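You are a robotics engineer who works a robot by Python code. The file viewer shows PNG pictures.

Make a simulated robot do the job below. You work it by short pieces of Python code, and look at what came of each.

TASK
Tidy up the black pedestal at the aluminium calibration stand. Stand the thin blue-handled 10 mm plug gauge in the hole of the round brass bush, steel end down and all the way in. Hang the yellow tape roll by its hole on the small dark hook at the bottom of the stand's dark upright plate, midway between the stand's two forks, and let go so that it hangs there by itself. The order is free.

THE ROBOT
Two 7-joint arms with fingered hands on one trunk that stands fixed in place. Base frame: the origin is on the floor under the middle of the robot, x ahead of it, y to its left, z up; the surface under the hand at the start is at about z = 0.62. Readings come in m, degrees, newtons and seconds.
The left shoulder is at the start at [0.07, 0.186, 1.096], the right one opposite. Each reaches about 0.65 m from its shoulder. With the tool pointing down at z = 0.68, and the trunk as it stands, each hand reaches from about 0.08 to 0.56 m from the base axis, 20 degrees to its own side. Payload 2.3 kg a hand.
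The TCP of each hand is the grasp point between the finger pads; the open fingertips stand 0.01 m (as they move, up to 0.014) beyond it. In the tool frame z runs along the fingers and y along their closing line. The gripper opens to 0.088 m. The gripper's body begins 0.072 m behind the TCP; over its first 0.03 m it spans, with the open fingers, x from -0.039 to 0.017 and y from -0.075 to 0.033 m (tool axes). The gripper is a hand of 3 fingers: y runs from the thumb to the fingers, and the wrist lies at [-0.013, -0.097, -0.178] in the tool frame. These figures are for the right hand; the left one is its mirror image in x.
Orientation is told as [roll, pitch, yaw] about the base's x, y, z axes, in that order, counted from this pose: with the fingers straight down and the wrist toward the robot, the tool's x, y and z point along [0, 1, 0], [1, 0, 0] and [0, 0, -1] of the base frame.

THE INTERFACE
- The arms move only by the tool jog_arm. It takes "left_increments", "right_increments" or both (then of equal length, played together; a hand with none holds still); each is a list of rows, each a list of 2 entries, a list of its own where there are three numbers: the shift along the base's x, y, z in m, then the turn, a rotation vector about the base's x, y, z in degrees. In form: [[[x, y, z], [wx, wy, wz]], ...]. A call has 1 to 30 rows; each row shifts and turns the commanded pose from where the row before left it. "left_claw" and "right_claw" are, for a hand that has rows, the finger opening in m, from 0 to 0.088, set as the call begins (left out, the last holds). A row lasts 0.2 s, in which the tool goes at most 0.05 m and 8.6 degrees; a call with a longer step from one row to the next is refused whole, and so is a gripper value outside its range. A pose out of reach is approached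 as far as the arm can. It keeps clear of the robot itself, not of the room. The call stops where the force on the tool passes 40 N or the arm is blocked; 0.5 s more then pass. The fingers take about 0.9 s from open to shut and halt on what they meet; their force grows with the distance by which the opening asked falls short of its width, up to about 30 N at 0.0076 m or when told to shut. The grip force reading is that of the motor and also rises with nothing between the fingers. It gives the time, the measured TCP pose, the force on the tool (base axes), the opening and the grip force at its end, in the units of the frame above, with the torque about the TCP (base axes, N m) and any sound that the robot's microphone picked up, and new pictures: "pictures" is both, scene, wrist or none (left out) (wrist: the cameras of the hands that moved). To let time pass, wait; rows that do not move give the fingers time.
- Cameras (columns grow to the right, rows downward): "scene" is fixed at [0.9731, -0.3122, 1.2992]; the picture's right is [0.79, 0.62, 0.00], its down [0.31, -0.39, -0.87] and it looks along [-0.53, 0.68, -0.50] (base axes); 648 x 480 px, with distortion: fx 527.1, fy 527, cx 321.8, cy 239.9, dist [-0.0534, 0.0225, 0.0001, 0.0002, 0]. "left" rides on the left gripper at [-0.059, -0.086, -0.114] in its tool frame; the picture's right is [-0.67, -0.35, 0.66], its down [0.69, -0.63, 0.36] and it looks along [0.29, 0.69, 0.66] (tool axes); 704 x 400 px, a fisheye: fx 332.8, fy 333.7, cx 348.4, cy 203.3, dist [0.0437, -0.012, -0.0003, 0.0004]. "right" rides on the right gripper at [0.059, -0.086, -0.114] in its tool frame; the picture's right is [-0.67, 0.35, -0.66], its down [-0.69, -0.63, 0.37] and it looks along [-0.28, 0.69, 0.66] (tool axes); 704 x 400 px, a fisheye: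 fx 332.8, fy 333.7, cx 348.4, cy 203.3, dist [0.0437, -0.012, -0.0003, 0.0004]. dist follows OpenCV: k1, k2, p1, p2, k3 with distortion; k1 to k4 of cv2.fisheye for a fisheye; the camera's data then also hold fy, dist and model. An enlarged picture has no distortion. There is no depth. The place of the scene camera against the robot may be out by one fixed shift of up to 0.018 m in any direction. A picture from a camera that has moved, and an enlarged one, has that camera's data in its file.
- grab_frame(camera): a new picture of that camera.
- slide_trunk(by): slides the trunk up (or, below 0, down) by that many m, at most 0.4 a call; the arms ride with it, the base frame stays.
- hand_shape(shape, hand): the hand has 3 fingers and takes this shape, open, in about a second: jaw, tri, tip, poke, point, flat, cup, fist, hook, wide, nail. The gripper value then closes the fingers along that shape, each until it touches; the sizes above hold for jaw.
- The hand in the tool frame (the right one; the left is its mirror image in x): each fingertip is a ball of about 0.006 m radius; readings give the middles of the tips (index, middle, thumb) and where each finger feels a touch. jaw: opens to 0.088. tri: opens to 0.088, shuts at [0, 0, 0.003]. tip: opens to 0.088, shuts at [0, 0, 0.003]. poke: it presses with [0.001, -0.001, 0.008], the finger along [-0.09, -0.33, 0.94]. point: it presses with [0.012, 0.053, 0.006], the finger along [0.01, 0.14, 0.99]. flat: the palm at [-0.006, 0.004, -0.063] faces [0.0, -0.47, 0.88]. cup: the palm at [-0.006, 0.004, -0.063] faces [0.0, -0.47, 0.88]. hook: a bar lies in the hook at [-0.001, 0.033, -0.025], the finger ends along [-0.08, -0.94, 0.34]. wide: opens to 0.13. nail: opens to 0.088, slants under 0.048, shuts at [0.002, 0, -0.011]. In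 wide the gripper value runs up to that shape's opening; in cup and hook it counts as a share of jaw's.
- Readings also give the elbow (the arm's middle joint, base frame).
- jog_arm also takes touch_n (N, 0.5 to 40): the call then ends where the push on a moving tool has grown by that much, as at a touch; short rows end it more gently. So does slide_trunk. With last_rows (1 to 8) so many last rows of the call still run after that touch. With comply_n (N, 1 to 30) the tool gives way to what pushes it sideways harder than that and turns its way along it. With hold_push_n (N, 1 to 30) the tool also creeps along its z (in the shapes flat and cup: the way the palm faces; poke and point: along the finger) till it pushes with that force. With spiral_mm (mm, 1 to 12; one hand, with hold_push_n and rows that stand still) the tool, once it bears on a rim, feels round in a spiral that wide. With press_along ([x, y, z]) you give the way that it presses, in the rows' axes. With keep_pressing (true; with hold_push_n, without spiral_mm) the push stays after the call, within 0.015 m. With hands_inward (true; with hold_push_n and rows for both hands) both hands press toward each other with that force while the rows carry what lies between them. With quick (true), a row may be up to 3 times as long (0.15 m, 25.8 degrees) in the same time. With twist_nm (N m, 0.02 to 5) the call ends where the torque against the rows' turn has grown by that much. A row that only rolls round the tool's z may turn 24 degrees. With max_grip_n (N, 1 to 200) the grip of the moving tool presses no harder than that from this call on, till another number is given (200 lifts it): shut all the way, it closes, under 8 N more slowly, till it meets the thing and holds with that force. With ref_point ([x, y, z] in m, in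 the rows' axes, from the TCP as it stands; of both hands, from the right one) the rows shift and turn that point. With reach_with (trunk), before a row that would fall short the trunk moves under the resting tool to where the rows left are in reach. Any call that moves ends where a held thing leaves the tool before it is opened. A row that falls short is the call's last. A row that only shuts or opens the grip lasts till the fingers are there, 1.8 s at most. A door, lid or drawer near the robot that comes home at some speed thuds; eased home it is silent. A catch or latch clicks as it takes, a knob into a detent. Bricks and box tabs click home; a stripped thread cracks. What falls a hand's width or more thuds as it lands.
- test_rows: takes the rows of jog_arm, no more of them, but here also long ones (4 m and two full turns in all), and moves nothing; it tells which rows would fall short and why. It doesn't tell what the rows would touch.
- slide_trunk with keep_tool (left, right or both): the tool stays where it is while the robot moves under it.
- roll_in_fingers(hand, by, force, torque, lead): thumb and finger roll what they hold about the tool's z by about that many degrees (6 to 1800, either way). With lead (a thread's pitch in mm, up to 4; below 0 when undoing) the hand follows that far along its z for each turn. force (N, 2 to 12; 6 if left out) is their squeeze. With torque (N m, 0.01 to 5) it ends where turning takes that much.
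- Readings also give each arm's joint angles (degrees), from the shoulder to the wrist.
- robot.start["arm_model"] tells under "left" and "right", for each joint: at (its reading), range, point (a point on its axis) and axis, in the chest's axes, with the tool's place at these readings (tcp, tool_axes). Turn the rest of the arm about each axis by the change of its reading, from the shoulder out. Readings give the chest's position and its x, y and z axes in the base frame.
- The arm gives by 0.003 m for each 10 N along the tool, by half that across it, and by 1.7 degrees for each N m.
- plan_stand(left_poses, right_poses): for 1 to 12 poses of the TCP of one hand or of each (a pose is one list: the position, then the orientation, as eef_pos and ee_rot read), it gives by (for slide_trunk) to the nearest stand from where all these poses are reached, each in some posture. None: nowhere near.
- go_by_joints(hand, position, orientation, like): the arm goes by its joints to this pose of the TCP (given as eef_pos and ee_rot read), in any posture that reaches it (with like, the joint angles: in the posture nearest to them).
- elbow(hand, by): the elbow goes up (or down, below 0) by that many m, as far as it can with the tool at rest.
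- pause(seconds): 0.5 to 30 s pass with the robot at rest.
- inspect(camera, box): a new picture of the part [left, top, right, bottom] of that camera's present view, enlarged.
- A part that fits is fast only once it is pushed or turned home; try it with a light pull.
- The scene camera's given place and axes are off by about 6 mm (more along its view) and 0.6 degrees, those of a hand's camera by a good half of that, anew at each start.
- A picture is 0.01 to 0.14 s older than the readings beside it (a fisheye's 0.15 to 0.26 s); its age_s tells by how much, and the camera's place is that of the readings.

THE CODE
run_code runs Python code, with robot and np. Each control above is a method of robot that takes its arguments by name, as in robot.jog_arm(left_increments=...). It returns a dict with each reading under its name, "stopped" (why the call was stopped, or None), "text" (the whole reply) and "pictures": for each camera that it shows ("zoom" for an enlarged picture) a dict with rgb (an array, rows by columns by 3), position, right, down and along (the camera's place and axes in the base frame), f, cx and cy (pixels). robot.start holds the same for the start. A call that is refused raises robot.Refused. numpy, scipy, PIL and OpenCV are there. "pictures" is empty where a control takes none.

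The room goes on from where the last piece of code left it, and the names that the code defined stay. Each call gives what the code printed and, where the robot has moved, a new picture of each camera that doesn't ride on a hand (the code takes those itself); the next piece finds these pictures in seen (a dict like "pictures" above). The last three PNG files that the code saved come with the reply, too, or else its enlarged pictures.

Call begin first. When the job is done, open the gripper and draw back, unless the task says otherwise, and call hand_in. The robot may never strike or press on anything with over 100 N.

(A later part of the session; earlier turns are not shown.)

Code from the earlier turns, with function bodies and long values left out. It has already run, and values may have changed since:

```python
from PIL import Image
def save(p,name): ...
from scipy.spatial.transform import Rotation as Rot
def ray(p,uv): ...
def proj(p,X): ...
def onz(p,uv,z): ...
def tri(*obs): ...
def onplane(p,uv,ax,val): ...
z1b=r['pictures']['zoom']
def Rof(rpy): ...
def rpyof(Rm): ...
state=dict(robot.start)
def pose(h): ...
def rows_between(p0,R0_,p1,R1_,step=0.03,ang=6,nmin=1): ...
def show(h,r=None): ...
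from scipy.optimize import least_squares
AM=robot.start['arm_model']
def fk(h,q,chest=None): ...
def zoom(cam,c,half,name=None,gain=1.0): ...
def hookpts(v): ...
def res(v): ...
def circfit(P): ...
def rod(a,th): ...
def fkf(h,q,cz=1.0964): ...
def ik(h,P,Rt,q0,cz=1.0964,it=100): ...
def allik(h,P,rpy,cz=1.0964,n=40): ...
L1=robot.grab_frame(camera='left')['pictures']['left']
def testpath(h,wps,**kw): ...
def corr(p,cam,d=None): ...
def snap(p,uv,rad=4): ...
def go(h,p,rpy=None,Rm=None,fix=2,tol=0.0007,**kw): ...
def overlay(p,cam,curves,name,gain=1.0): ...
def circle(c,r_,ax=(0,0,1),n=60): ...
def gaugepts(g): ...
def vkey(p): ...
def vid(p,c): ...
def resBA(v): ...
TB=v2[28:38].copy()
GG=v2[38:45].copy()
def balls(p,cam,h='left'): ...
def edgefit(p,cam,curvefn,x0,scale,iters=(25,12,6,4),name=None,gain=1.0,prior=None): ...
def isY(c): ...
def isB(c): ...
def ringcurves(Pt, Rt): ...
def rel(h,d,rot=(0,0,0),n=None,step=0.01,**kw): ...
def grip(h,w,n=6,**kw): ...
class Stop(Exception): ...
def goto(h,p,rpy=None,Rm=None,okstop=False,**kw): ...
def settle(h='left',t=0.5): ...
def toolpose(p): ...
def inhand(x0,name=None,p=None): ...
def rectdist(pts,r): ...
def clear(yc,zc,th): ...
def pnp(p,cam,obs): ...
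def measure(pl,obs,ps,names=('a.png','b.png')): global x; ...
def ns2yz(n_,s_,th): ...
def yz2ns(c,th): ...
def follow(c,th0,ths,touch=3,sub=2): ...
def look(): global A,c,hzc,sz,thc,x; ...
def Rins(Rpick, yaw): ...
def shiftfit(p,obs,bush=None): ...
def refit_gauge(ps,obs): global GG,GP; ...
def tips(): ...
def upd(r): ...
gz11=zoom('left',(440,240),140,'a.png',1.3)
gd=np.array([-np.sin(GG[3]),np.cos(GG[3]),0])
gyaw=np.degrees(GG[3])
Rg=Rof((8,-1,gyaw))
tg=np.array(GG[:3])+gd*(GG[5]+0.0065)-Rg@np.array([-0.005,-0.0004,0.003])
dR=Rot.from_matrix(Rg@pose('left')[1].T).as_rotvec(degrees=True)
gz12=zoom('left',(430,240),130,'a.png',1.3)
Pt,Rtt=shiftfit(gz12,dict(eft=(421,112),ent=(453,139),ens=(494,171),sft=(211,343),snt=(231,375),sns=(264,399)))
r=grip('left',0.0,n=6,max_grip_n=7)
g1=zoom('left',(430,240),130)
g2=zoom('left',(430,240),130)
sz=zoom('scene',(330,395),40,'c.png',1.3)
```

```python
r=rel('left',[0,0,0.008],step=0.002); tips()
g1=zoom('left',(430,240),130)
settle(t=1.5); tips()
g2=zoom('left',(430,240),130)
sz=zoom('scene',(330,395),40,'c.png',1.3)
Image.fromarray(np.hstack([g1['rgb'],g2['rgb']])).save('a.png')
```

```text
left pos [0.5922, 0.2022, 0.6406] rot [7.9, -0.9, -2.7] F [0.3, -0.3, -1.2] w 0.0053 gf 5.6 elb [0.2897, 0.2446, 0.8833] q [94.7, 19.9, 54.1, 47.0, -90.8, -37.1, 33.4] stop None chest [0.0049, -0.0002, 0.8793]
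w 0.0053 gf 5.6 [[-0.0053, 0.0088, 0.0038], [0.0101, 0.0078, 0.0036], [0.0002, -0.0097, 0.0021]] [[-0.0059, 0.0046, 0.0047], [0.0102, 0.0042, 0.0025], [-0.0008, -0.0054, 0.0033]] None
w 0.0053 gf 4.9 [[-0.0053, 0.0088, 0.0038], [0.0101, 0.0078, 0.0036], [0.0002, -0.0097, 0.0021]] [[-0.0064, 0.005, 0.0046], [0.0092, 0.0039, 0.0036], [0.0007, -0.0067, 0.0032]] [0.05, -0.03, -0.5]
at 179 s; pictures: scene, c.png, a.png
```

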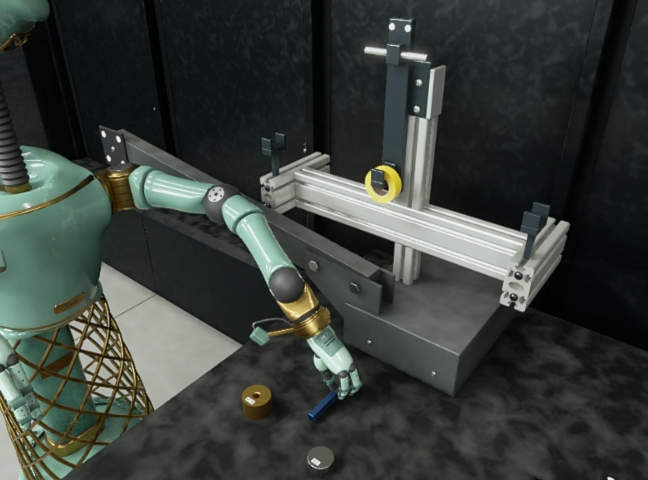

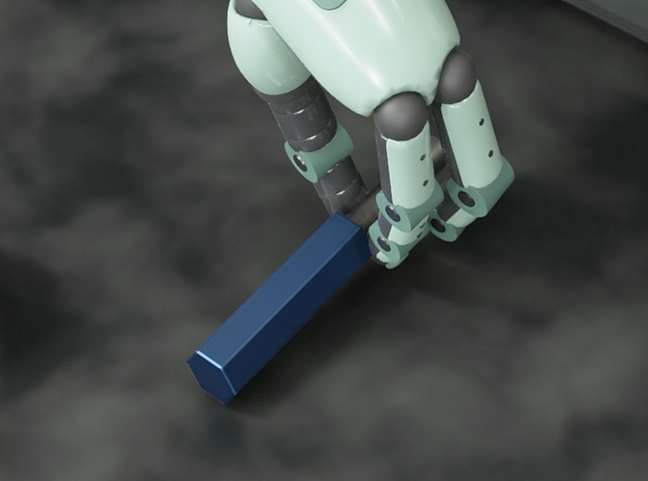

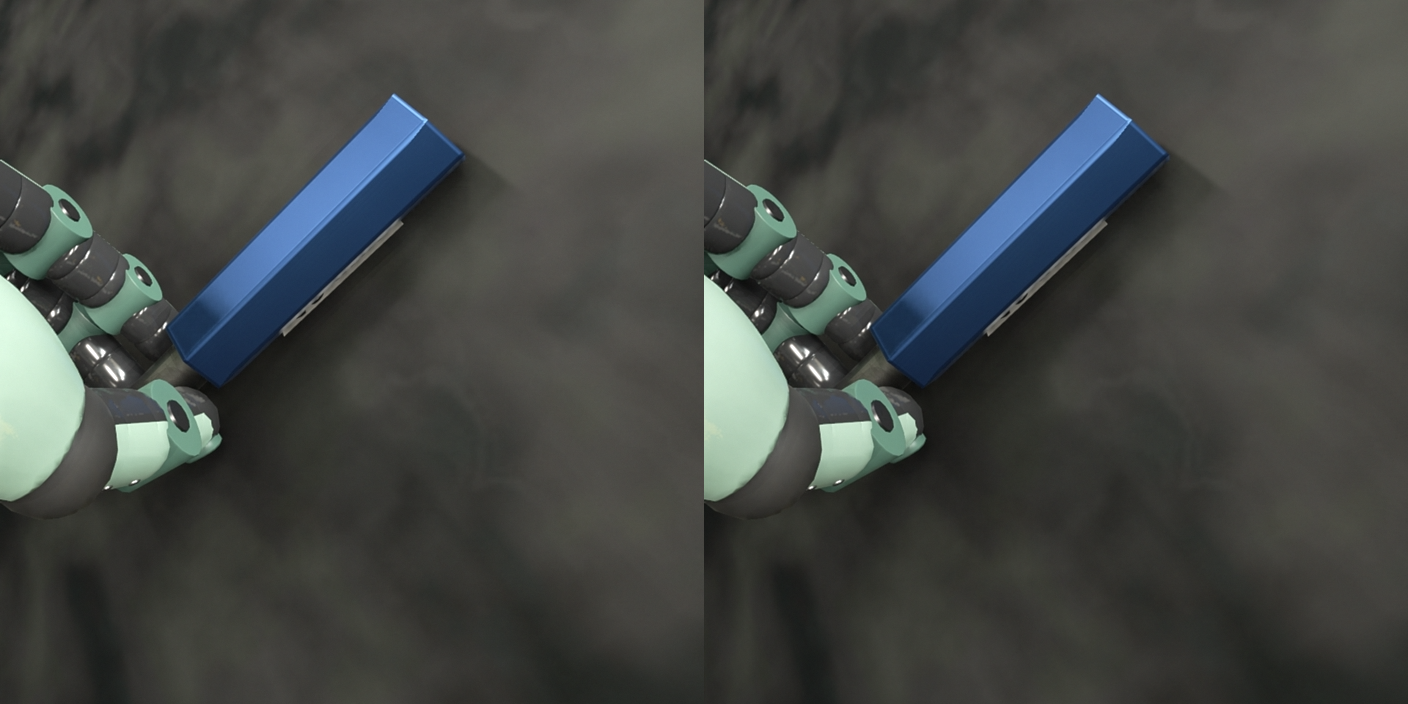

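```python
from scipy.spatial.transform import Slerp
def fit_inhand(p,obs,g0,extra=None):
    # gauge pose in the tool frame: handle-end centre, rotation vector; gauge axis = local y
    P,Rt=toolpose(p); q=corr(p,'left'); G0=gaugepts([0,0,0,0,*GG[4:]])
    def f(u):
        Rr=Rot.from_rotvec(u[3:]).as_matrix()
        out=[proj(q,P+Rt@(u[:3]+Rr@G0[k]))[0]-uv for k,uv in obs.items()]
        ax=Rr[:,1]; pc=u[:3]+ax*(0.002-u[0])/ax[0]
        return np.r_[np.concatenate(out)/1.5,(pc[1]+0.0008)/0.0007,(pc[2]-0.0035)/0.0007,(ax[1])/0.04]
    s_=least_squares(f,g0,x_scale=[.001]*3+[.02]*3); u=s_.x; ax=Rot.from_rotvec(u[3:]).as_matrix()[:,1]
    print('axis',ax,'tip',u[:3]+ax*GG[6],'res',np.round(s_.fun,1)); return u
P,Rt=pose('left')
g0=np.r_[Rt.T@(np.array(GG[:3])+[0,0,0.009]-P),Rot.from_matrix(Rt.T).as_rotvec()]
U=fit_inhand(g2,dict(eft=(394,93),ent=(429,121),ens=(466,155),sft=(167,331),snt=(187,363),sns=(220,388)),g0)
def upright(Rt,ax,az):
    # smallest turn that points the gauge down, then yaw so that the wrist-to-TCP line has this azimuth
    a=Rt@ax; v_=np.cross(a,[0,0,-1]); R1=Rot.from_rotvec(v_/np.linalg.norm(v_)*np.arccos(-a[2])).as_matrix()@Rt
    d=R1@np.array([-0.013,0.097,0.178]); return Rot.from_euler('z',az-np.degrees(np.arctan2(d[1],d[0])),degrees=True).as_matrix()@R1
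AX=Rot.from_rotvec(U[3:]).as_matrix()[:,1]
def ikq3(P_,R_,q0,cz,q3):
    old=AM['left']['range'][2]; AM['left']['range'][2]=[q3-0.01,q3+0.01]; q0=np.array(q0,float); q0[2]=q3
    q,ok=ik('left',np.array(P_),R_,q0,cz); AM['left']['range'][2]=old; return q,ok
for az in (-5,-15):
    Rf=upright(Rt,AX,az); print('az',az,rpyof(Rf)); sl=Slerp([0,1],Rot.from_matrix([Rt,Rf])); q=state['left_joint angles']
    for t,p_,cz in [(0.15,(0.58,0.19,0.665),0.88),(0.3,(0.565,0.175,0.68),0.88),(0.3,(0.565,0.175,0.68),0.97),(0.5,(0.555,0.165,0.69),0.97),(0.75,(0.545,0.155,0.70),0.97),(1,(0.535,0.15,0.70),0.97),(1,(0.535,0.15,0.70),1.0),(1,(0.5017,0.099,0.70),1.0),(1,(0.5017,0.099,0.673),1.0)]:
        R_=sl(t).as_matrix(); q,ok=ikq3(p_,R_,q,cz,55); pts=fkf('left',q,cz)[2]
        print(t,cz,ok,np.round(q),'elb',np.round(pts[3],3),'wr',np.round(pts[5],3),'g',np.round(R_@AX,2))
```

```text
axis [0.9964 0.0195 0.0821] tip [ 0.0283 -0.0001  0.0053] res [ 0.6  0.4 -0.3  0.3 -0.4 -0.6  0.1 -0.6 -0.5  0.5  0.7  0.1  0.2 -0.5
  0.5]
az -5 [-85.2914   1.1188  56.4876]
0.15 0.88 True [ 101.   31.   55.   68. -108.  -33.   64.] elb [0.279 0.289 0.904] wr [0.46  0.209 0.828] g [-0.05  0.98 -0.17]
0.3 0.88 True [ 103.   39.   55.   85. -133.  -31.  100.] elb [0.261 0.318 0.907] wr [0.425 0.213 0.822] g [-0.13  0.91 -0.4 ]
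0.3 0.97 True [  87.   34.   55.   73. -156.  -25.  119.] elb [0.274 0.299 0.943] wr [0.425 0.213 0.822] g [-0.13  0.91 -0.4 ]
0.5 0.97 False [  88.   37.   55.   80. -164.  -29.  144.] elb [0.269 0.309 0.948] wr [0.411 0.21  0.826] g [-0.18  0.72 -0.67]
0.75 0.97 False [  90.   34.   55.   88. -164.  -45.  171.] elb [0.274 0.301 0.954] wr [0.394 0.175 0.833] g [-0.14  0.38 -0.91]
1 0.97 False [  93.   43.   55.   95. -164.  -40.  172.] elb [0.254 0.33  0.965] wr [0.384 0.207 0.85 ] g [ 0. -0. -1.]
1 1.0 False [  88.   39.   55.   88. -164.  -38.  172.] elb [0.264 0.316 0.98 ] wr [0.393 0.202 0.856] g [ 0. -0. -1.]
1 1.0 False [  89.   33.   55.   96. -164.  -50.  172.] elb [0.275 0.298 0.981] wr [0.368 0.153 0.858] g [ 0. -0. -1.]
1 1.0 False [  84.   28.   55.   88. -164.  -49.  172.] elb [0.282 0.279 0.964] wr [0.376 0.141 0.832] g [ 0. -0. -1.]
az -15 [-85.2914   1.1188  46.4876]
0.15 0.88 True [ 101.   31.   55.   67. -103.  -32.   58.] elb [0.28  0.288 0.903] wr [0.464 0.212 0.83 ] g [-0.03  0.98 -0.18]
0.3 0.88 True [ 103.   39.   55.   82. -124.  -27.   89.] elb [0.261 0.318 0.908] wr [0.432 0.221 0.826] g [-0.1   0.91 -0.4 ]
0.3 0.97 True [  87.   34.   55.   70. -147.  -20.  109.] elb [0.274 0.3   0.944] wr [0.432 0.221 0.826] g [-0.1   0.91 -0.4 ]
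0.5 0.97 False [  87.   38.   55.   77. -164.  -19.  141.] elb [0.265 0.314 0.947] wr [0.417 0.228 0.825] g [-0.14  0.72 -0.67]
0.75 0.97 False [  90.   40.   55.   84. -164.  -26.  162.] elb [0.262 0.319 0.956] wr [0.406 0.217 0.837] g [-0.11  0.39 -0.91]
1 0.97 False [  93.   45.   55.   91. -164.  -27.  172.] elb [0.249 0.337 0.964] wr [0.391 0.229 0.849] g [ 0. -0. -1.]
1 1.0 False [  88.   41.   55.   84. -164.  -24.  172.] elb [0.259 0.324 0.979] wr [0.4   0.226 0.855] g [ 0. -0. -1.]
1 1.0 False [  89.   38.   55.   95. -164.  -37.  172.] elb [0.267 0.312 0.983] wr [0.376 0.178 0.86 ] g [ 0. -0. -1.]
1 1.0 False [  85.   33.   55.   88. -164.  -35.  172.] elb [0.274 0.297 0.968] wr [0.384 0.171 0.837] g [ 0. -0. -1.]
at 179 s; pictures: none, as the robot has not moved
```

```python
def ikpos(P_,q0,cz):
    q=np.array(q0,float)
    for _ in range(50):
        p,Rm,pts,axs=fkf('left',q,cz); e=np.array(P_)-p
        if np.linalg.norm(e)<1e-4: return q,True
        J=np.cross(axs,p-pts).T[:,[0,1,3]]; q[[0,1,3]]+=np.clip(np.degrees(np.linalg.solve(J.T@J+1e-5*np.eye(3),J.T@e)),-10,10)
    return q,False
for az in (-5,-15,-25):
  Rf=upright(Rt,AX,az)
  for cz,p_ in ((0.97,(0.545,0.15,0.70)),(1.0,(0.5017,0.099,0.70)),(1.0,(0.5017,0.099,0.673))):
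    qf,ok=ikq3(p_,Rf,[70,25,55,70,-20,60,10],cz,55); print(az,cz,ok,np.round(qf),fkf('left',qf,cz)[2][[3,5]].round(3).tolist())
q0=np.array(state['left_joint angles'])
Rf=upright(Rt,AX,-15)
for czs in ([0.88]*11,np.linspace(0.88,0.98,11)):
  qf,ok=ikq3((0.56,0.15,0.70),Rf,[70,25,55,70,-20,60,10],czs[-1],55); q=q0.copy(); print('final',qf.round())
  for t,cz in zip(np.linspace(0,1,11),czs):
    q[[2,4,5,6]]=(q0+(qf-q0)*t)[[2,4,5,6]]
    p_=np.array([0.592,0.202,0.645])+(np.array([0.56,0.15,0.70])-[0.592,0.202,0.645])*min(1,1.5*t)
    q,ok=ikpos(p_,q,cz); _,R_,pts,_=fkf('left',q,cz)
    print(round(t,1),ok,np.round(q),'elb',np.round(pts[3],3),'wr',np.round(pts[5],3),'g',np.round(R_@AX,2),rpyof(R_).round())
```

```text
-5 0.97 True [ 65.  27.  55.  75. -32.  71.  49.] [[0.261, 0.276, 0.867], [0.343, 0.168, 0.704]]
-5 1.0 True [ 57.  19.  55.  75. -32.  82.  46.] [[0.254, 0.244, 0.868], [0.3, 0.117, 0.704]]
-5 1.0 True [ 52.  15.  55.  63. -33.  78.  50.] [[0.244, 0.228, 0.849], [0.3, 0.117, 0.677]]
-15 0.97 True [ 65.  32.  55.  73. -45.  61.  56.] [[0.254, 0.293, 0.871], [0.349, 0.203, 0.704]]
-15 1.0 True [ 58.  25.  55.  75. -43.  72.  50.] [[0.25, 0.267, 0.873], [0.306, 0.152, 0.704]]
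-15 1.0 True [ 53.  20.  55.  64. -45.  70.  55.] [[0.242, 0.25, 0.854], [0.306, 0.152, 0.677]]
-25 0.97 True [ 65.  34.  55.  66. -62.  52.  70.] [[0.25, 0.301, 0.873], [0.361, 0.236, 0.704]]
-25 1.0 True [ 59.  29.  55.  72. -56.  62.  58.] [[0.246, 0.282, 0.878], [0.318, 0.185, 0.704]]
-25 1.0 True [ 53.  24.  55.  60. -59.  62.  65.] [[0.24, 0.263, 0.858], [0.318, 0.185, 0.677]]
final [ 82.  41.  55.  92. -34.  57.  43.]
0.0 True [ 95.  20.  54.  48. -91. -37.  33.] elb [0.296 0.249 0.886] wr [0.491 0.197 0.821] g [0.07 1.   0.05] [ 8. -1. -3.]
0.1 True [ 97.  28.  54.  57. -85. -28.  34.] elb [0.285 0.28  0.893] wr [0.477 0.226 0.821] g [ 0.08  0.98 -0.16] [-4. -5. -3.]
0.2 True [ 98.  35.  54.  64. -79. -18.  35.] elb [0.273 0.302 0.892] wr [0.463 0.249 0.813] g [ 0.07  0.93 -0.35] [-16.  -8.   0.]
0.3 True [ 97.  40.  54.  69. -74.  -9.  36.] elb [0.262 0.32  0.888] wr [0.447 0.264 0.8  ] g [ 0.05  0.85 -0.53] [-28. -11.   5.]
0.4 True [ 95.  44.  54.  74. -68.   0.  37.] elb [0.254 0.332 0.882] wr [0.432 0.271 0.784] g [ 0.04  0.73 -0.68] [-40. -12.  10.]
0.5 True [ 93.  46.  55.  79. -62.  10.  38.] elb [0.247 0.339 0.876] wr [0.417 0.271 0.768] g [ 0.02  0.6  -0.8 ] [-50. -12.  16.]
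0.6 True [ 91.  47.  55.  83. -57.  19.  39.] elb [0.243 0.343 0.87 ] wr [0.403 0.264 0.753] g [ 0.01  0.46 -0.89] [-60. -10.  22.]
0.7 True [ 89.  48.  55.  87. -51.  29.  40.] elb [0.242 0.344 0.863] wr [0.39  0.253 0.739] g [-0.    0.32 -0.95] [-69.  -8.  28.]
0.8 True [ 86.  46.  55.  89. -45.  38.  41.] elb [0.245 0.34  0.855] wr [0.38  0.24  0.724] g [-0.01  0.2  -0.98] [-75.  -5.  34.]
0.9 True [ 84.  44.  55.  91. -40.  47.  42.] elb [0.25  0.333 0.847] wr [0.371 0.222 0.713] g [-0.01  0.09 -1.  ] [-81.  -2.  40.]
1.0 True [ 82.  41.  55.  92. -34.  57.  43.] elb [0.256 0.323 0.841] wr [0.364 0.203 0.704] g [ 0. -0. -1.] [-85.   1.  46.]
final [ 63.  28.  55.  63. -47.  57.  61.]
0.0 True [ 95.  20.  54.  48. -91. -37.  33.] elb [0.296 0.249 0.886] wr [0.491 0.197 0.821] g [0.07 1.   0.05] [ 8. -1. -3.]
0.1 True [ 96.  27.  54.  56. -86. -28.  36.] elb [0.287 0.276 0.897] wr [0.478 0.223 0.822] g [ 0.06  0.99 -0.15] [-4. -4. -2.]
0.2 True [ 95.  33.  54.  61. -82. -18.  39.] elb [0.277 0.295 0.902] wr [0.465 0.244 0.817] g [ 0.03  0.94 -0.35] [-16.  -7.   2.]
0.3 True [ 93.  37.  54.  65. -78.  -9.  42.] elb [0.269 0.31  0.904] wr [0.451 0.258 0.807] g [-0.    0.85 -0.52] [-27.  -8.   6.]
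0.4 True [ 90.  40.  54.  68. -73.   1.  44.] elb [0.262 0.319 0.904] wr [0.436 0.265 0.794] g [-0.03  0.74 -0.67] [-38.  -8.  12.]
0.5 True [ 86.  41.  55.  71. -69.  10.  47.] elb [0.258 0.324 0.903] wr [0.421 0.266 0.781] g [-0.06  0.6  -0.79] [-49.  -7.  17.]
0.6 True [ 83.  42.  55.  73. -64.  20.  50.] elb [0.255 0.325 0.902] wr [0.407 0.261 0.768] g [-0.08  0.46 -0.88] [-58.  -5.  23.]
0.7 True [ 78.  41.  55.  74. -60.  29.  53.] elb [0.254 0.322 0.899] wr [0.393 0.252 0.754] g [-0.09  0.31 -0.94] [-67.  -3.  28.]
0.8 True [ 74.  38.  55.  72. -55.  38.  56.] elb [0.255 0.313 0.892] wr [0.382 0.24  0.738] g [-0.09  0.19 -0.98] [-73.  -1.  34.]
0.9 True [ 69.  34.  55.  69. -51.  48.  58.] elb [0.257 0.298 0.883] wr [0.372 0.223 0.721] g [-0.06  0.08 -0.99] [-80.   1.  40.]
1.0 True [ 63.  28.  55.  63. -47.  57.  61.] elb [0.257 0.277 0.872] wr [0.364 0.203 0.704] g [-0. -0. -1.] [-85.   1.  46.]
at 179 s; pictures: none, as the robot has not moved
```

```python
def beamclear(pts):
    out=9
    for a,b in((pts[1],pts[3]),(pts[3],pts[5])):
        for t in np.linspace(0,1,8):
            p=a+(b-a)*t; top=0.795+(0.5718-p[0])*0.167
            out=min(out,np.hypot(max(0,0.32-p[1]),max(0,p[2]-top,top-0.12-p[2]))-0.04)
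    return out
Rf=upright(Rt,AX,-8)
TT=[0,0.15,0.35,0.6,1.0]; PP=np.array([(0.592,0.202,0.641),(0.585,0.15,0.675),(0.58,0.095,0.705),(0.575,0.075,0.72),(0.555,0.075,0.72)])
qf,ok=ikq3(PP[-1],Rf,[70,25,55,70,-20,60,10],0.96,55); print(qf.round(),ok)
q=q0.copy(); PLAN=[]
for t in np.linspace(0,1,21):
    cz=0.88 if t<0.26 else (0.93 if t<0.61 else 0.96)
    q[[2,4,5,6]]=(q0+(qf-q0)*t)[[2,4,5,6]]
    p_=np.array([np.interp(t,TT,PP[:,k]) for k in range(3)])
    q,ok=ikpos(p_,q,cz); _,R_,pts,_=fkf('left',q,cz); PLAN.append((p_,R_,cz,q.copy()))
    print(round(t,2),ok,np.round(q),'elb',np.round(pts[3],3),'wr',np.round(pts[5],3),'g',np.round(R_@AX,2),rpyof(R_).round(),'clr',round(beamclear(pts),3))
```

```text
[ 70.  17.  55.  76. -23.  73.  42.] True
0.0 True [ 95.  20.  54.  47. -91. -37.  33.] elb [0.296 0.247 0.883] wr [0.492 0.196 0.817] g [0.07 1.   0.05] [ 8. -1. -3.] clr 0.044
0.05 True [ 97.  24.  54.  54. -87. -32.  34.] elb [0.291 0.263 0.893] wr [0.484 0.204 0.824] g [ 0.11  0.99 -0.07] [ 1. -3. -5.] clr 0.036
0.1 True [ 99.  27.  54.  59. -84. -26.  34.] elb [0.286 0.275 0.898] wr [0.476 0.211 0.828] g [ 0.14  0.97 -0.18] [-6. -6. -6.] clr 0.032
0.15 True [100.  29.  54.  63. -81. -21.  35.] elb [0.282 0.284 0.902] wr [0.469 0.214 0.829] g [ 0.16  0.94 -0.29] [-13.  -9.  -6.] clr 0.029
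0.2 True [100.  31.  54.  66. -77. -15.  35.] elb [0.279 0.29  0.901] wr [0.464 0.218 0.824] g [ 0.17  0.9  -0.4 ] [-19. -11.  -5.] clr 0.024
0.25 True [100.  32.  54.  68. -74. -10.  35.] elb [0.277 0.294 0.899] wr [0.458 0.219 0.818] g [ 0.18  0.85 -0.49] [-26. -13.  -3.] clr 0.02
0.3 True [ 92.  29.  54.  64. -70.  -4.  36.] elb [0.284 0.282 0.922] wr [0.458 0.21  0.823] g [ 0.13  0.82 -0.56] [-30. -11.  -0.] clr 0.043
0.35 True [ 91.  29.  54.  66. -67.   1.  36.] elb [0.283 0.283 0.919] wr [0.452 0.207 0.816] g [ 0.13  0.76 -0.64] [-37. -12.   2.] clr 0.04
0.4 True [ 90.  31.  54.  68. -64.   7.  37.] elb [0.281 0.287 0.915] wr [0.445 0.208 0.806] g [ 0.12  0.69 -0.71] [-43. -13.   6.] clr 0.033
0.45 True [ 88.  31.  55.  70. -60.  12.  37.] elb [0.279 0.29  0.91 ] wr [0.438 0.207 0.795] g [ 0.1   0.62 -0.78] [-48. -13.   9.] clr 0.027
0.5 True [ 87.  32.  55.  71. -57.  18.  38.] elb [0.278 0.291 0.905] wr [0.431 0.204 0.785] g [ 0.08  0.55 -0.83] [-54. -13.  13.] clr 0.023
0.55 True [ 86.  31.  55.  73. -54.  23.  38.] elb [0.278 0.291 0.9  ] wr [0.423 0.199 0.775] g [ 0.07  0.48 -0.87] [-59. -12.  17.] clr 0.019
0.6 True [ 84.  31.  55.  75. -50.  29.  38.] elb [0.278 0.289 0.895] wr [0.416 0.192 0.766] g [ 0.06  0.41 -0.91] [-64. -11.  21.] clr 0.017
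0.65 True [ 79.  28.  55.  71. -47.  34.  39.] elb [0.278 0.279 0.904] wr [0.406 0.182 0.765] g [ 0.01  0.36 -0.93] [-66.  -9.  25.] clr 0.03
0.7 True [ 77.  28.  55.  73. -43.  40.  39.] elb [0.278 0.277 0.899] wr [0.397 0.175 0.756] g [-0.01  0.29 -0.96] [-70.  -7.  29.] clr 0.029
0.75 True [ 76.  27.  55.  74. -40.  45.  40.] elb [0.277 0.274 0.894] wr [0.388 0.166 0.749] g [-0.02  0.23 -0.97] [-74.  -5.  33.] clr 0.028
0.8 True [ 75.  26.  55.  76. -37.  51.  40.] elb [0.278 0.27  0.889] wr [0.38  0.156 0.742] g [-0.03  0.17 -0.99] [-77.  -4.  37.] clr 0.028
0.85 True [ 74.  24.  55.  77. -33.  56.  41.] elb [0.278 0.264 0.885] wr [0.373 0.144 0.737] g [-0.03  0.12 -0.99] [-79.  -2.  41.] clr 0.029
0.9 True [ 73.  22.  55.  77. -30.  62.  41.] elb [0.279 0.257 0.88 ] wr [0.366 0.132 0.732] g [-0.02  0.07 -1.  ] [-82.  -1.  45.] clr 0.033
0.95 True [ 71.  20.  55.  77. -26.  67.  41.] elb [0.28  0.248 0.876] wr [0.359 0.118 0.728] g [-0.01  0.03 -1.  ] [-84.   0.  49.] clr 0.039
1.0 True [ 70.  17.  55.  76. -23.  73.  42.] elb [0.281 0.238 0.871] wr [0.354 0.103 0.724] g [ 0.  0. -1.] [-85.   1.  53.] clr 0.047
at 179 s; pictures: none, as the robot has not moved
```

```python
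def planrows(i0,i1,sub=4):
    rows=[]
    for i in range(i0,i1):
        a,b=PLAN[i],PLAN[i+1]; dp=(b[0]-a[0])/sub; dv=Rot.from_matrix(b[1]@a[1].T).as_rotvec(degrees=True)/sub
        rows+=[[dp.tolist(),dv.tolist()]]*sub
    return rows
def runplan(i0,i1,sub=4):
    r=upd(robot.jog_arm(left_increments=planrows(i0,i1,sub))); show('left'); tips()
    print('clr',beamclear(fkf('left',state['left_joint angles'],state['chest position'][2])[2]),'plan q',PLAN[i1][3].round())
    if r['stopped']: raise Stop(r['stopped'])
print(robot.test_rows(left_increments=planrows(0,20,1))['text'])
runplan(0,4)
g3=zoom('left',(430,240),130)
Image.fromarray(np.hstack([g2['rgb'],g3['rgb']])).save('a.png')
```

```text
every row is in reach
left fingertips at the last pose, as now bent (base frame): [[0.563, 0.078, 0.723], [0.561, 0.08, 0.708], [0.551, 0.065, 0.718]]
left pos [0.584, 0.1364, 0.68] rot [-19.3, -11.1, -4.6] F [0.7, 0.8, -0.2] w 0.0043 gf 7.1 elb [0.277, 0.2978, 0.8923] q [96.5, 33.1, 61.4, 65.8, -84.2, -18.4, 36.7] stop None chest [0.0047, -0.0, 0.8793]
w 0.0043 gf 7.1 [[-0.0053, 0.0088, 0.0038], [0.009, 0.0076, 0.0043], [0.0006, -0.0103, 0.0026]] [[-0.0055, 0.0048, 0.0037], [0.009, 0.0046, 0.0041], [0.0003, -0.0064, 0.0044]] None
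clr 0.012007697304310262 plan q [100.  31.  54.  66. -77. -15.  35.]
at 183 s; pictures: scene, a.png
```

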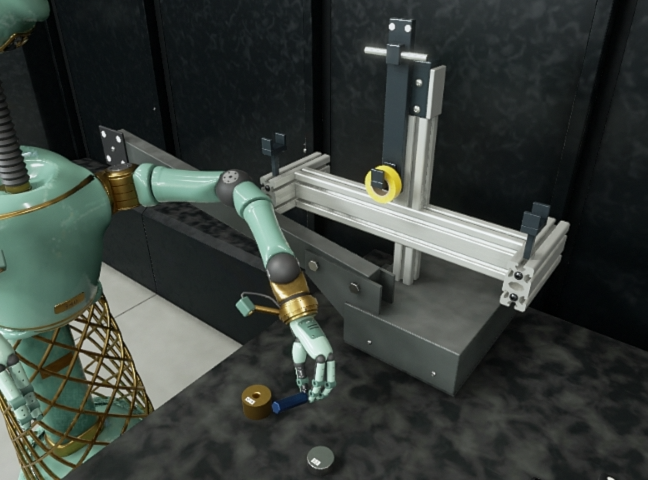

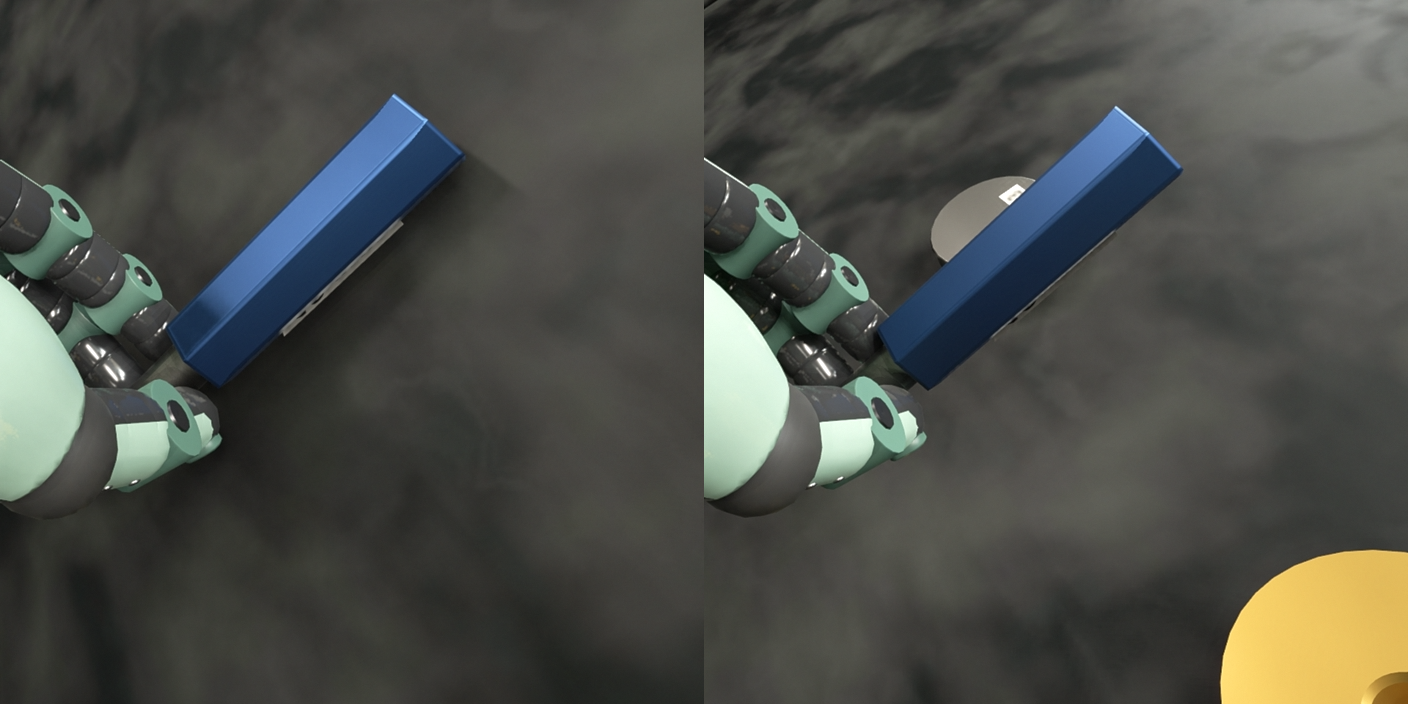

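```python
r=upd(robot.slide_trunk(by=0.055,keep_tool='left')); show('left'); tips()
if r['stopped']: raise Stop(r['stopped'])
runplan(4,9)
g4=zoom('left',(430,240),130)
Image.fromarray(np.hstack([g3['rgb'],g4['rgb']])).save('a.png')
```

```text
left pos [0.5836, 0.1368, 0.6794] rot [-19.2, -11.1, -4.7] F [-0.3, 0.1, 0.1] w 0.0043 gf 7.0 elb [0.2763, 0.2836, 0.9081] q [86.1, 30.2, 63.8, 58.7, -84.5, -12.8, 32.5] stop None chest [0.0057, -0.0007, 0.935]
w 0.0043 gf 7.0 [[-0.0053, 0.0088, 0.0038], [0.009, 0.0076, 0.0043], [0.0006, -0.0103, 0.0026]] [[-0.0062, 0.0037, 0.0041], [0.0089, 0.0043, 0.0042], [0.0001, -0.0062, 0.0038]] None
left pos [0.5781, 0.087, 0.7103] rot [-48.1, -13.0, 9.2] F [-0.2, 0.0, -1.6] w 0.0046 gf 7.3 elb [0.2779, 0.2827, 0.9187] q [90.4, 29.2, 48.4, 68.6, -64.5, 15.7, 45.4] stop None chest [0.0051, -0.0014, 0.9335]
w 0.0046 gf 7.3 [[-0.0053, 0.0088, 0.0038], [0.0087, 0.0074, 0.0034], [0.0006, -0.0103, 0.0026]] [[-0.0059, 0.0048, 0.0039], [0.0092, 0.005, 0.0045], [-0.0006, -0.0062, 0.0044]] None
clr 0.03426004560496485 plan q [ 88.  31.  55.  70. -60.  12.  37.]
at 189 s; pictures: scene, a.png
```

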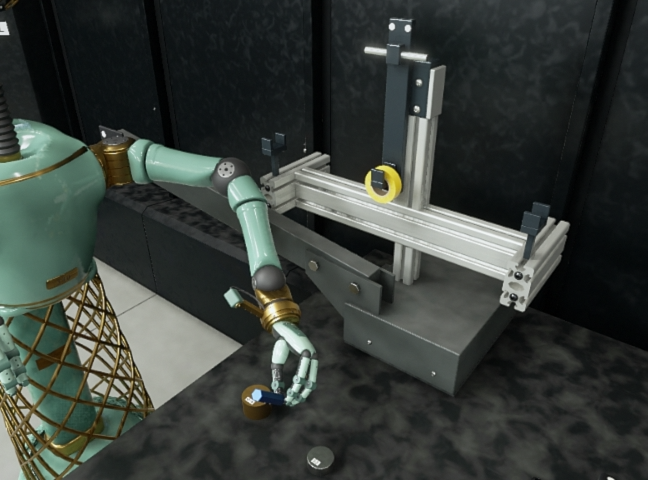

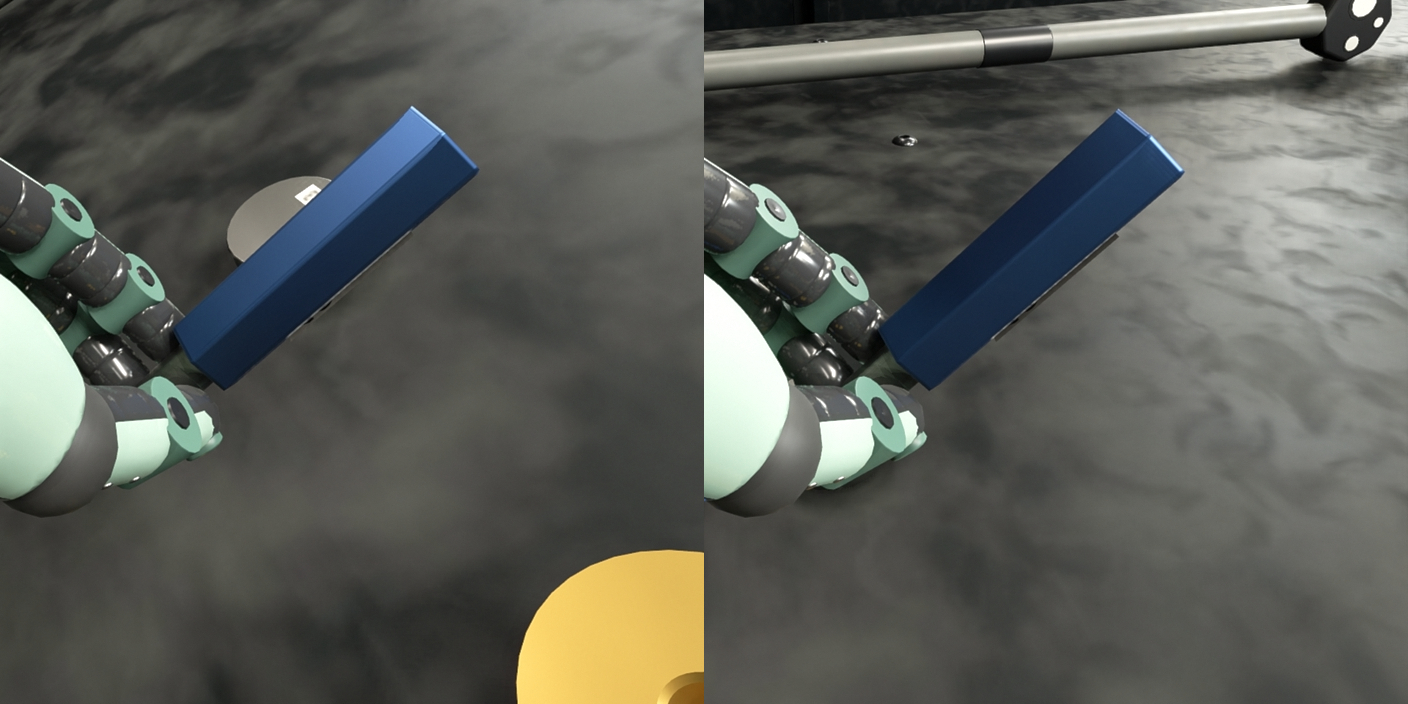

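```python
runplan(9,13)
r=upd(robot.slide_trunk(by=0.03,keep_tool='left')); show('left')
if r['stopped']: raise Stop(r['stopped'])
runplan(13,20,3)
settle()
g5=zoom('left',(430,240),130,'a.png',1.3)
Lp=robot.grab_frame(camera='left')['pictures']['left']; save(Lp,'b.png')
sz=zoom('scene',(265,375),55,'c.png',1.3)
```

```text
left pos [0.5715, 0.0746, 0.7195] rot [-65.8, -8.3, 25.5] F [-0.3, -0.1, -1.6] w 0.0044 gf 6.7 elb [0.2742, 0.2846, 0.9026] q [86.4, 29.5, 49.7, 78.0, -40.1, 35.3, 36.6] stop None chest [0.0049, -0.0015, 0.9335]
w 0.0044 gf 6.7 [[-0.0053, 0.0088, 0.0038], [0.0087, 0.0074, 0.0034], [-0.0012, -0.0091, 0.0025]] [[-0.0059, 0.0048, 0.0041], [0.0089, 0.0042, 0.0038], [0.0, -0.0057, 0.0037]] None
clr 0.02631858537879945 plan q [ 79.  28.  55.  71. -47.  34.  39.]
left pos [0.5719, 0.0744, 0.719] rot [-65.8, -8.3, 25.5] F [-0.4, 0.3, 0.2] w 0.0044 gf 7.5 elb [0.2746, 0.2736, 0.9094] q [79.3, 27.2, 52.2, 70.6, -46.6, 35.3, 40.8] stop None chest [0.0051, -0.0003, 0.9621]
left pos [0.5546, 0.075, 0.7198] rot [-84.8, 1.0, 53.4] F [0.9, 0.6, -0.8] w 0.0044 gf 7.3 elb [0.2686, 0.244, 0.8625] q [65.8, 19.8, 62.8, 75.3, -28.1, 69.8, 37.2] stop None chest [0.0048, -0.0007, 0.9621]
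w 0.0044 gf 7.3 [[-0.0053, 0.0088, 0.0038], [0.0087, 0.0074, 0.0034], [-0.0012, -0.0091, 0.0025]] [[-0.0061, 0.0047, 0.0035], [0.0085, 0.004, 0.0036], [0.0002, -0.0052, 0.0034]] None
clr 0.035882983411931864 plan q [ 70.  17.  55.  76. -23.  73.  42.]
at 200 s; pictures: scene, a.png, b.png, c.png
```

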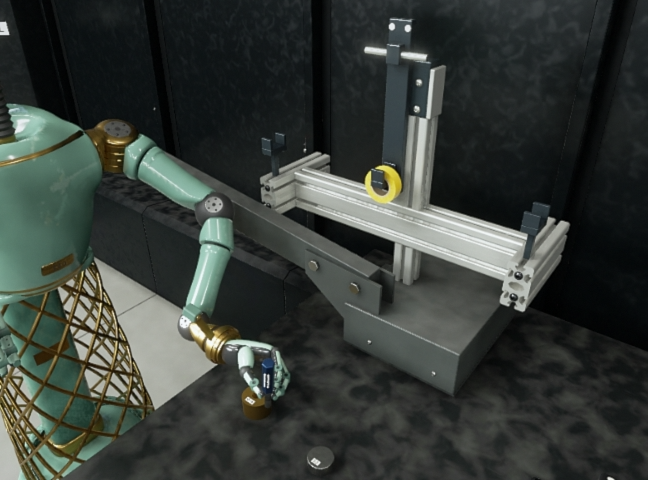

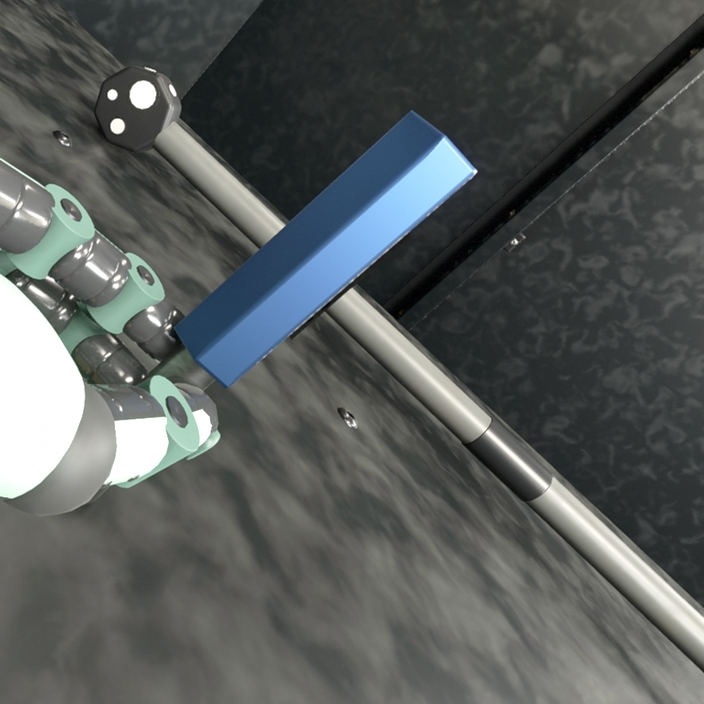

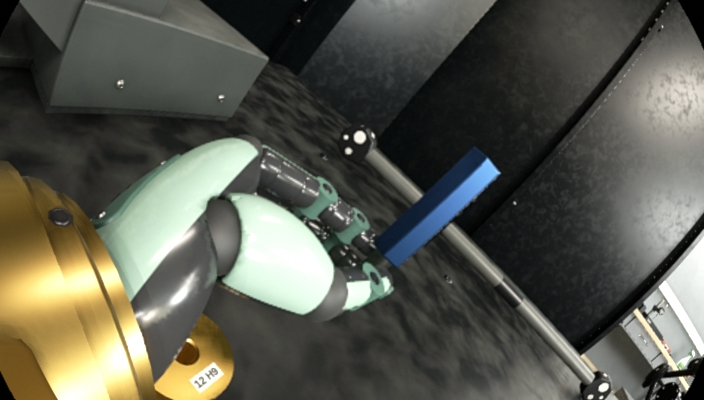

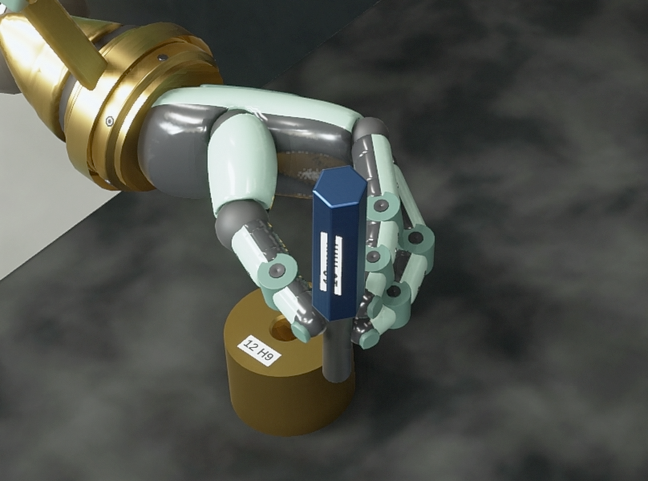

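```python
U=fit_inhand(g5,dict(eft=(413,109),ent=(446,135),ens=(479,172),sft=(174,326),snt=(196,359),sns=(229,389)),U)
G0=gaugepts([0,0,0,0,*GG[4:]])
def gworld(P,Rt,U):
    Rr=Rot.from_rotvec(U[3:]).as_matrix(); return {k:P+Rt@(U[:3]+Rr@v_) for k,v_ in G0.items()},Rt@Rr[:,1]
P,Rt=toolpose(g5); W,axw=gworld(P,Rt,U); print(W['tip'],axw)
print({k:np.round(proj(corr(sz,'scene'),v_)[0]) for k,v_ in W.items()})
Rp=robot.grab_frame(camera='right')['pictures']['right']; save(Rp,'a.png'); print(proj(corr(Rp,'right'),[W['tip'],TB[6:9]]))
sz2=zoom('scene',(265,385),36,'c.png',1.4)
```

```text
axis [ 0.9987 -0.0119 -0.0489] tip [ 0.0283 -0.0009  0.0022] res [ 0.7  0.7  0.7  0.2 -0.8 -1.5  1.3  1.2 -0.4  0.6 -1.5 -1.   0.3 -0.
 -0.3]
[0.554  0.073  0.6903] [-0.1288  0.0576 -0.99  ]
{'efs': array([367., 178.]), 'sfs': array([364., 292.]), 'eft': array([349., 162.]), 'sft': array([347., 277.]), 'ent': array([322., 167.]), 'snt': array([322., 282.]), 'ens': array([314., 187.]), 'sns': array([314., 302.]), 'enb': array([332., 203.]), 'snb': array([331., 318.]), 'efb': array([358., 198.]), 'sfb': array([356., 313.]), 'tip': array([339., 368.])}
[[120.9873  61.1393]
 [ 74.1961  84.0326]]
at 200 s; pictures: a.png, c.png
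```

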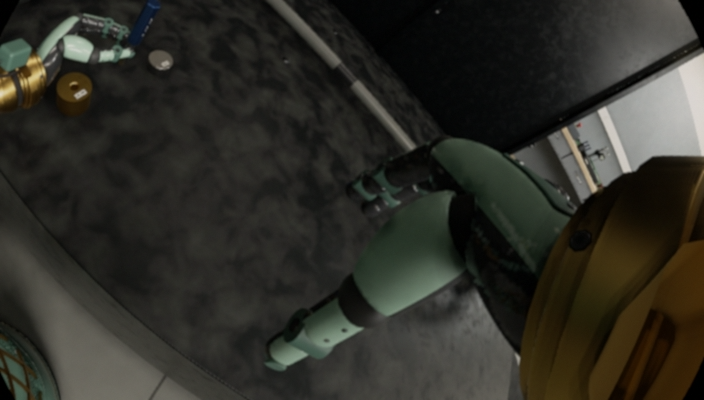

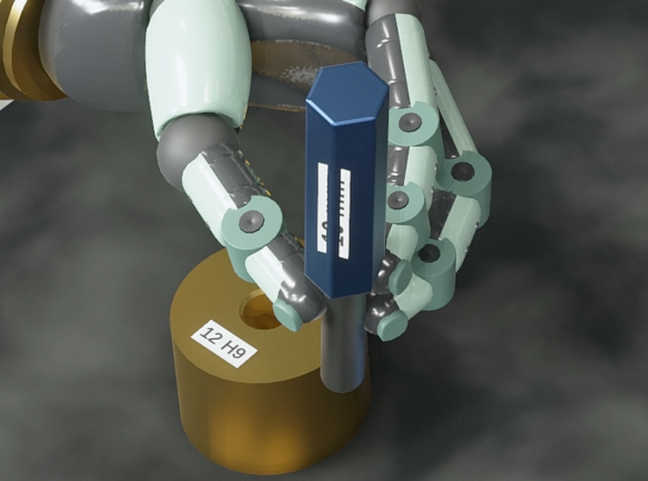

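```python
sz3=zoom('scene',(215,340),48)
P,Rt=toolpose(g5); wr=P+Rt@np.array([0.013,-0.097,-0.178]); ja=Rt@np.array([0,0.608,0.794]); print(wr,ja)
overlay(sz3,'scene',[(wr,(255,0,0))]+[(circle(wr+ja*d,0.035,ja),c_) for d,c_ in((0.06,(255,0,0)),(0.075,(0,255,0)),(0.09,(0,0,255)))]+[(np.array([wr,wr+ja*0.15]),(255,0,255))],'a.png',1.4)
qS=corr(seen['scene'],'scene'); qL=corr(L1,'left')
print([onz(qS,uv,0.623).round(3) for uv in [(70,472),(150,412),(200,375),(245,343)]])
print([onz(qL,uv,0.623).round(3) for uv in [(702,230),(620,318),(530,392)]])
print([onz(corr(z1b,'scene'),uv,0.623).round(3) for uv in [(2,143),(128,47)]])
# right camera low at the side
def rpose_for_cam(cpos,rpy):
    Rr=Rof(rpy); return np.array(cpos)-Rr@np.array([0.059,-0.086,-0.114]),Rr
for cpos,rpy in [((0.40,-0.11,0.72),(0,-55,35)),((0.42,-0.12,0.73),(0,-45,45))]:
    p_,Rr=rpose_for_cam(cpos,rpy); print(p_,'wrist',p_+Rr@np.array([-0.013,-0.097,-0.178]))
    fake=dict(Rp); fake.update(position=np.array(cpos),right=Rr@[-0.67,0.35,-0.66],down=Rr@[-0.69,-0.63,0.37],along=Rr@[-0.28,0.69,0.66]); print(proj(fake,[TB[6:9],[0.37,0.11,0.63]]))
    goto('right',p_,rpy,test=True)
```

```text
[0.3541 0.1024 0.7234] [ 0.9965  0.0162 -0.0822]
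[array([ 0.369, -0.161,  0.623]), array([ 0.367, -0.017,  0.623]), array([0.367, 0.092, 0.623]), array([0.369, 0.202, 0.623])]
[array([ 0.365, -0.02 ,  0.623]), array([0.367, 0.143, 0.623]), array([0.366, 0.297, 0.623])]
[array([0.371, 0.123, 0.623]), array([0.37 , 0.195, 0.623])]
[ 0.5507 -0.0765  0.7251] wrist [ 0.3932 -0.2027  0.7477]
[[  40.713   134.2184]
 [-137.0664   38.8196]]
every row is in reach
right fingertips at the last pose, as now bent (base frame): [[0.574, -0.056, 0.764], [0.583, -0.066, 0.764], [0.53, -0.093, 0.683]]
[ 0.5617 -0.0617  0.7102] wrist [ 0.4334 -0.2084  0.7675]
[[ 94.2792 121.9854]
 [-78.3802  38.5573]]
every row is in reach
right fingertips at the last pose, as now bent (base frame): [[0.586, -0.032, 0.744], [0.597, -0.041, 0.744], [0.539, -0.086, 0.674]]
at 200 s; pictures: scene, a.png
```

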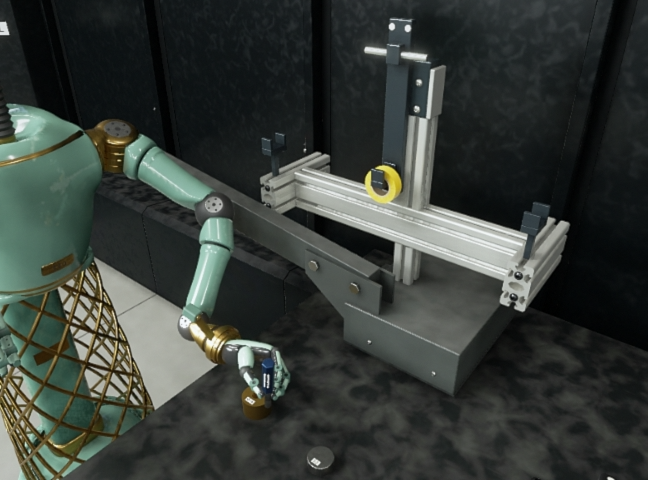

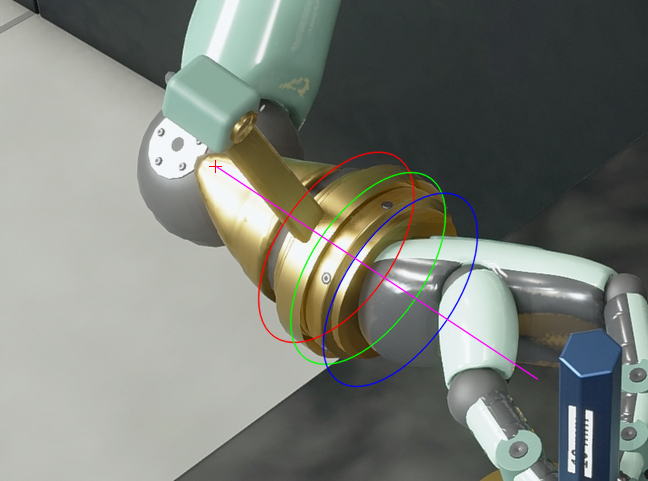

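```python
r=upd(robot.slide_trunk(by=0.04,keep_tool='left')); show('left'); tips()
if r['stopped']: raise Stop(r['stopped'])
p_,Rr=rpose_for_cam((0.38,-0.17,0.735),(0,-45,62)); print(p_)
t=goto('right',p_,(0,-45,62),test=True)
if 'every row' in t['text']:
    r=goto('right',p_,(0,-45,62),step=0.015,ang=4)
    Rp=robot.grab_frame(camera='right')['pictures']['right']; save(Rp,'a.png'); print(proj(corr(Rp,'right'),[TB[6:9]])); tips()
```

```text
left pos [0.554, 0.0749, 0.7185] rot [-84.8, 1.2, 53.4] F [-0.5, 0.1, -0.6] w 0.0044 gf 7.0 elb [0.2595, 0.2193, 0.8761] q [58.3, 13.6, 61.8, 59.4, -33.1, 65.9, 45.0] stop None chest [0.0056, -0.0016, 1.0043]
w 0.0044 gf 7.0 [[-0.0061, 0.0084, 0.0037], [0.0087, 0.0074, 0.0034], [-0.0012, -0.0091, 0.0025]] [[-0.0061, 0.005, 0.0046], [0.0085, 0.0042, 0.0037], [-0.0007, -0.0051, 0.003]] None
[ 0.4985 -0.0728  0.7152]
every row is in reach
right fingertips at the last pose, as now bent (base frame): [[0.51, -0.037, 0.75], [0.523, -0.043, 0.75], [0.481, -0.102, 0.68]]
right pos [0.497, -0.0716, 0.7151] rot [0.3, -45.5, 61.6] F [-0.1, -0.4, 0.2] w 0.0876 gf 0.1 elb [0.2337, -0.2901, 0.8782] q [51.9, 32.1, 99.9, 49.4, 1.1, -45.5, -123.6] stop None chest [0.0059, 0.0004, 1.0051]
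[[193.6249 189.6858]]
w 0.0044 gf 7.0 [[-0.0061, 0.0084, 0.0037], [0.0087, 0.0074, 0.0034], [-0.0012, -0.0091, 0.0025]] [[-0.0069, 0.0053, 0.0047], [0.009, 0.0029, 0.0037], [0.0004, -0.0051, 0.0037]] None
at 206 s; pictures: scene, a.png
```

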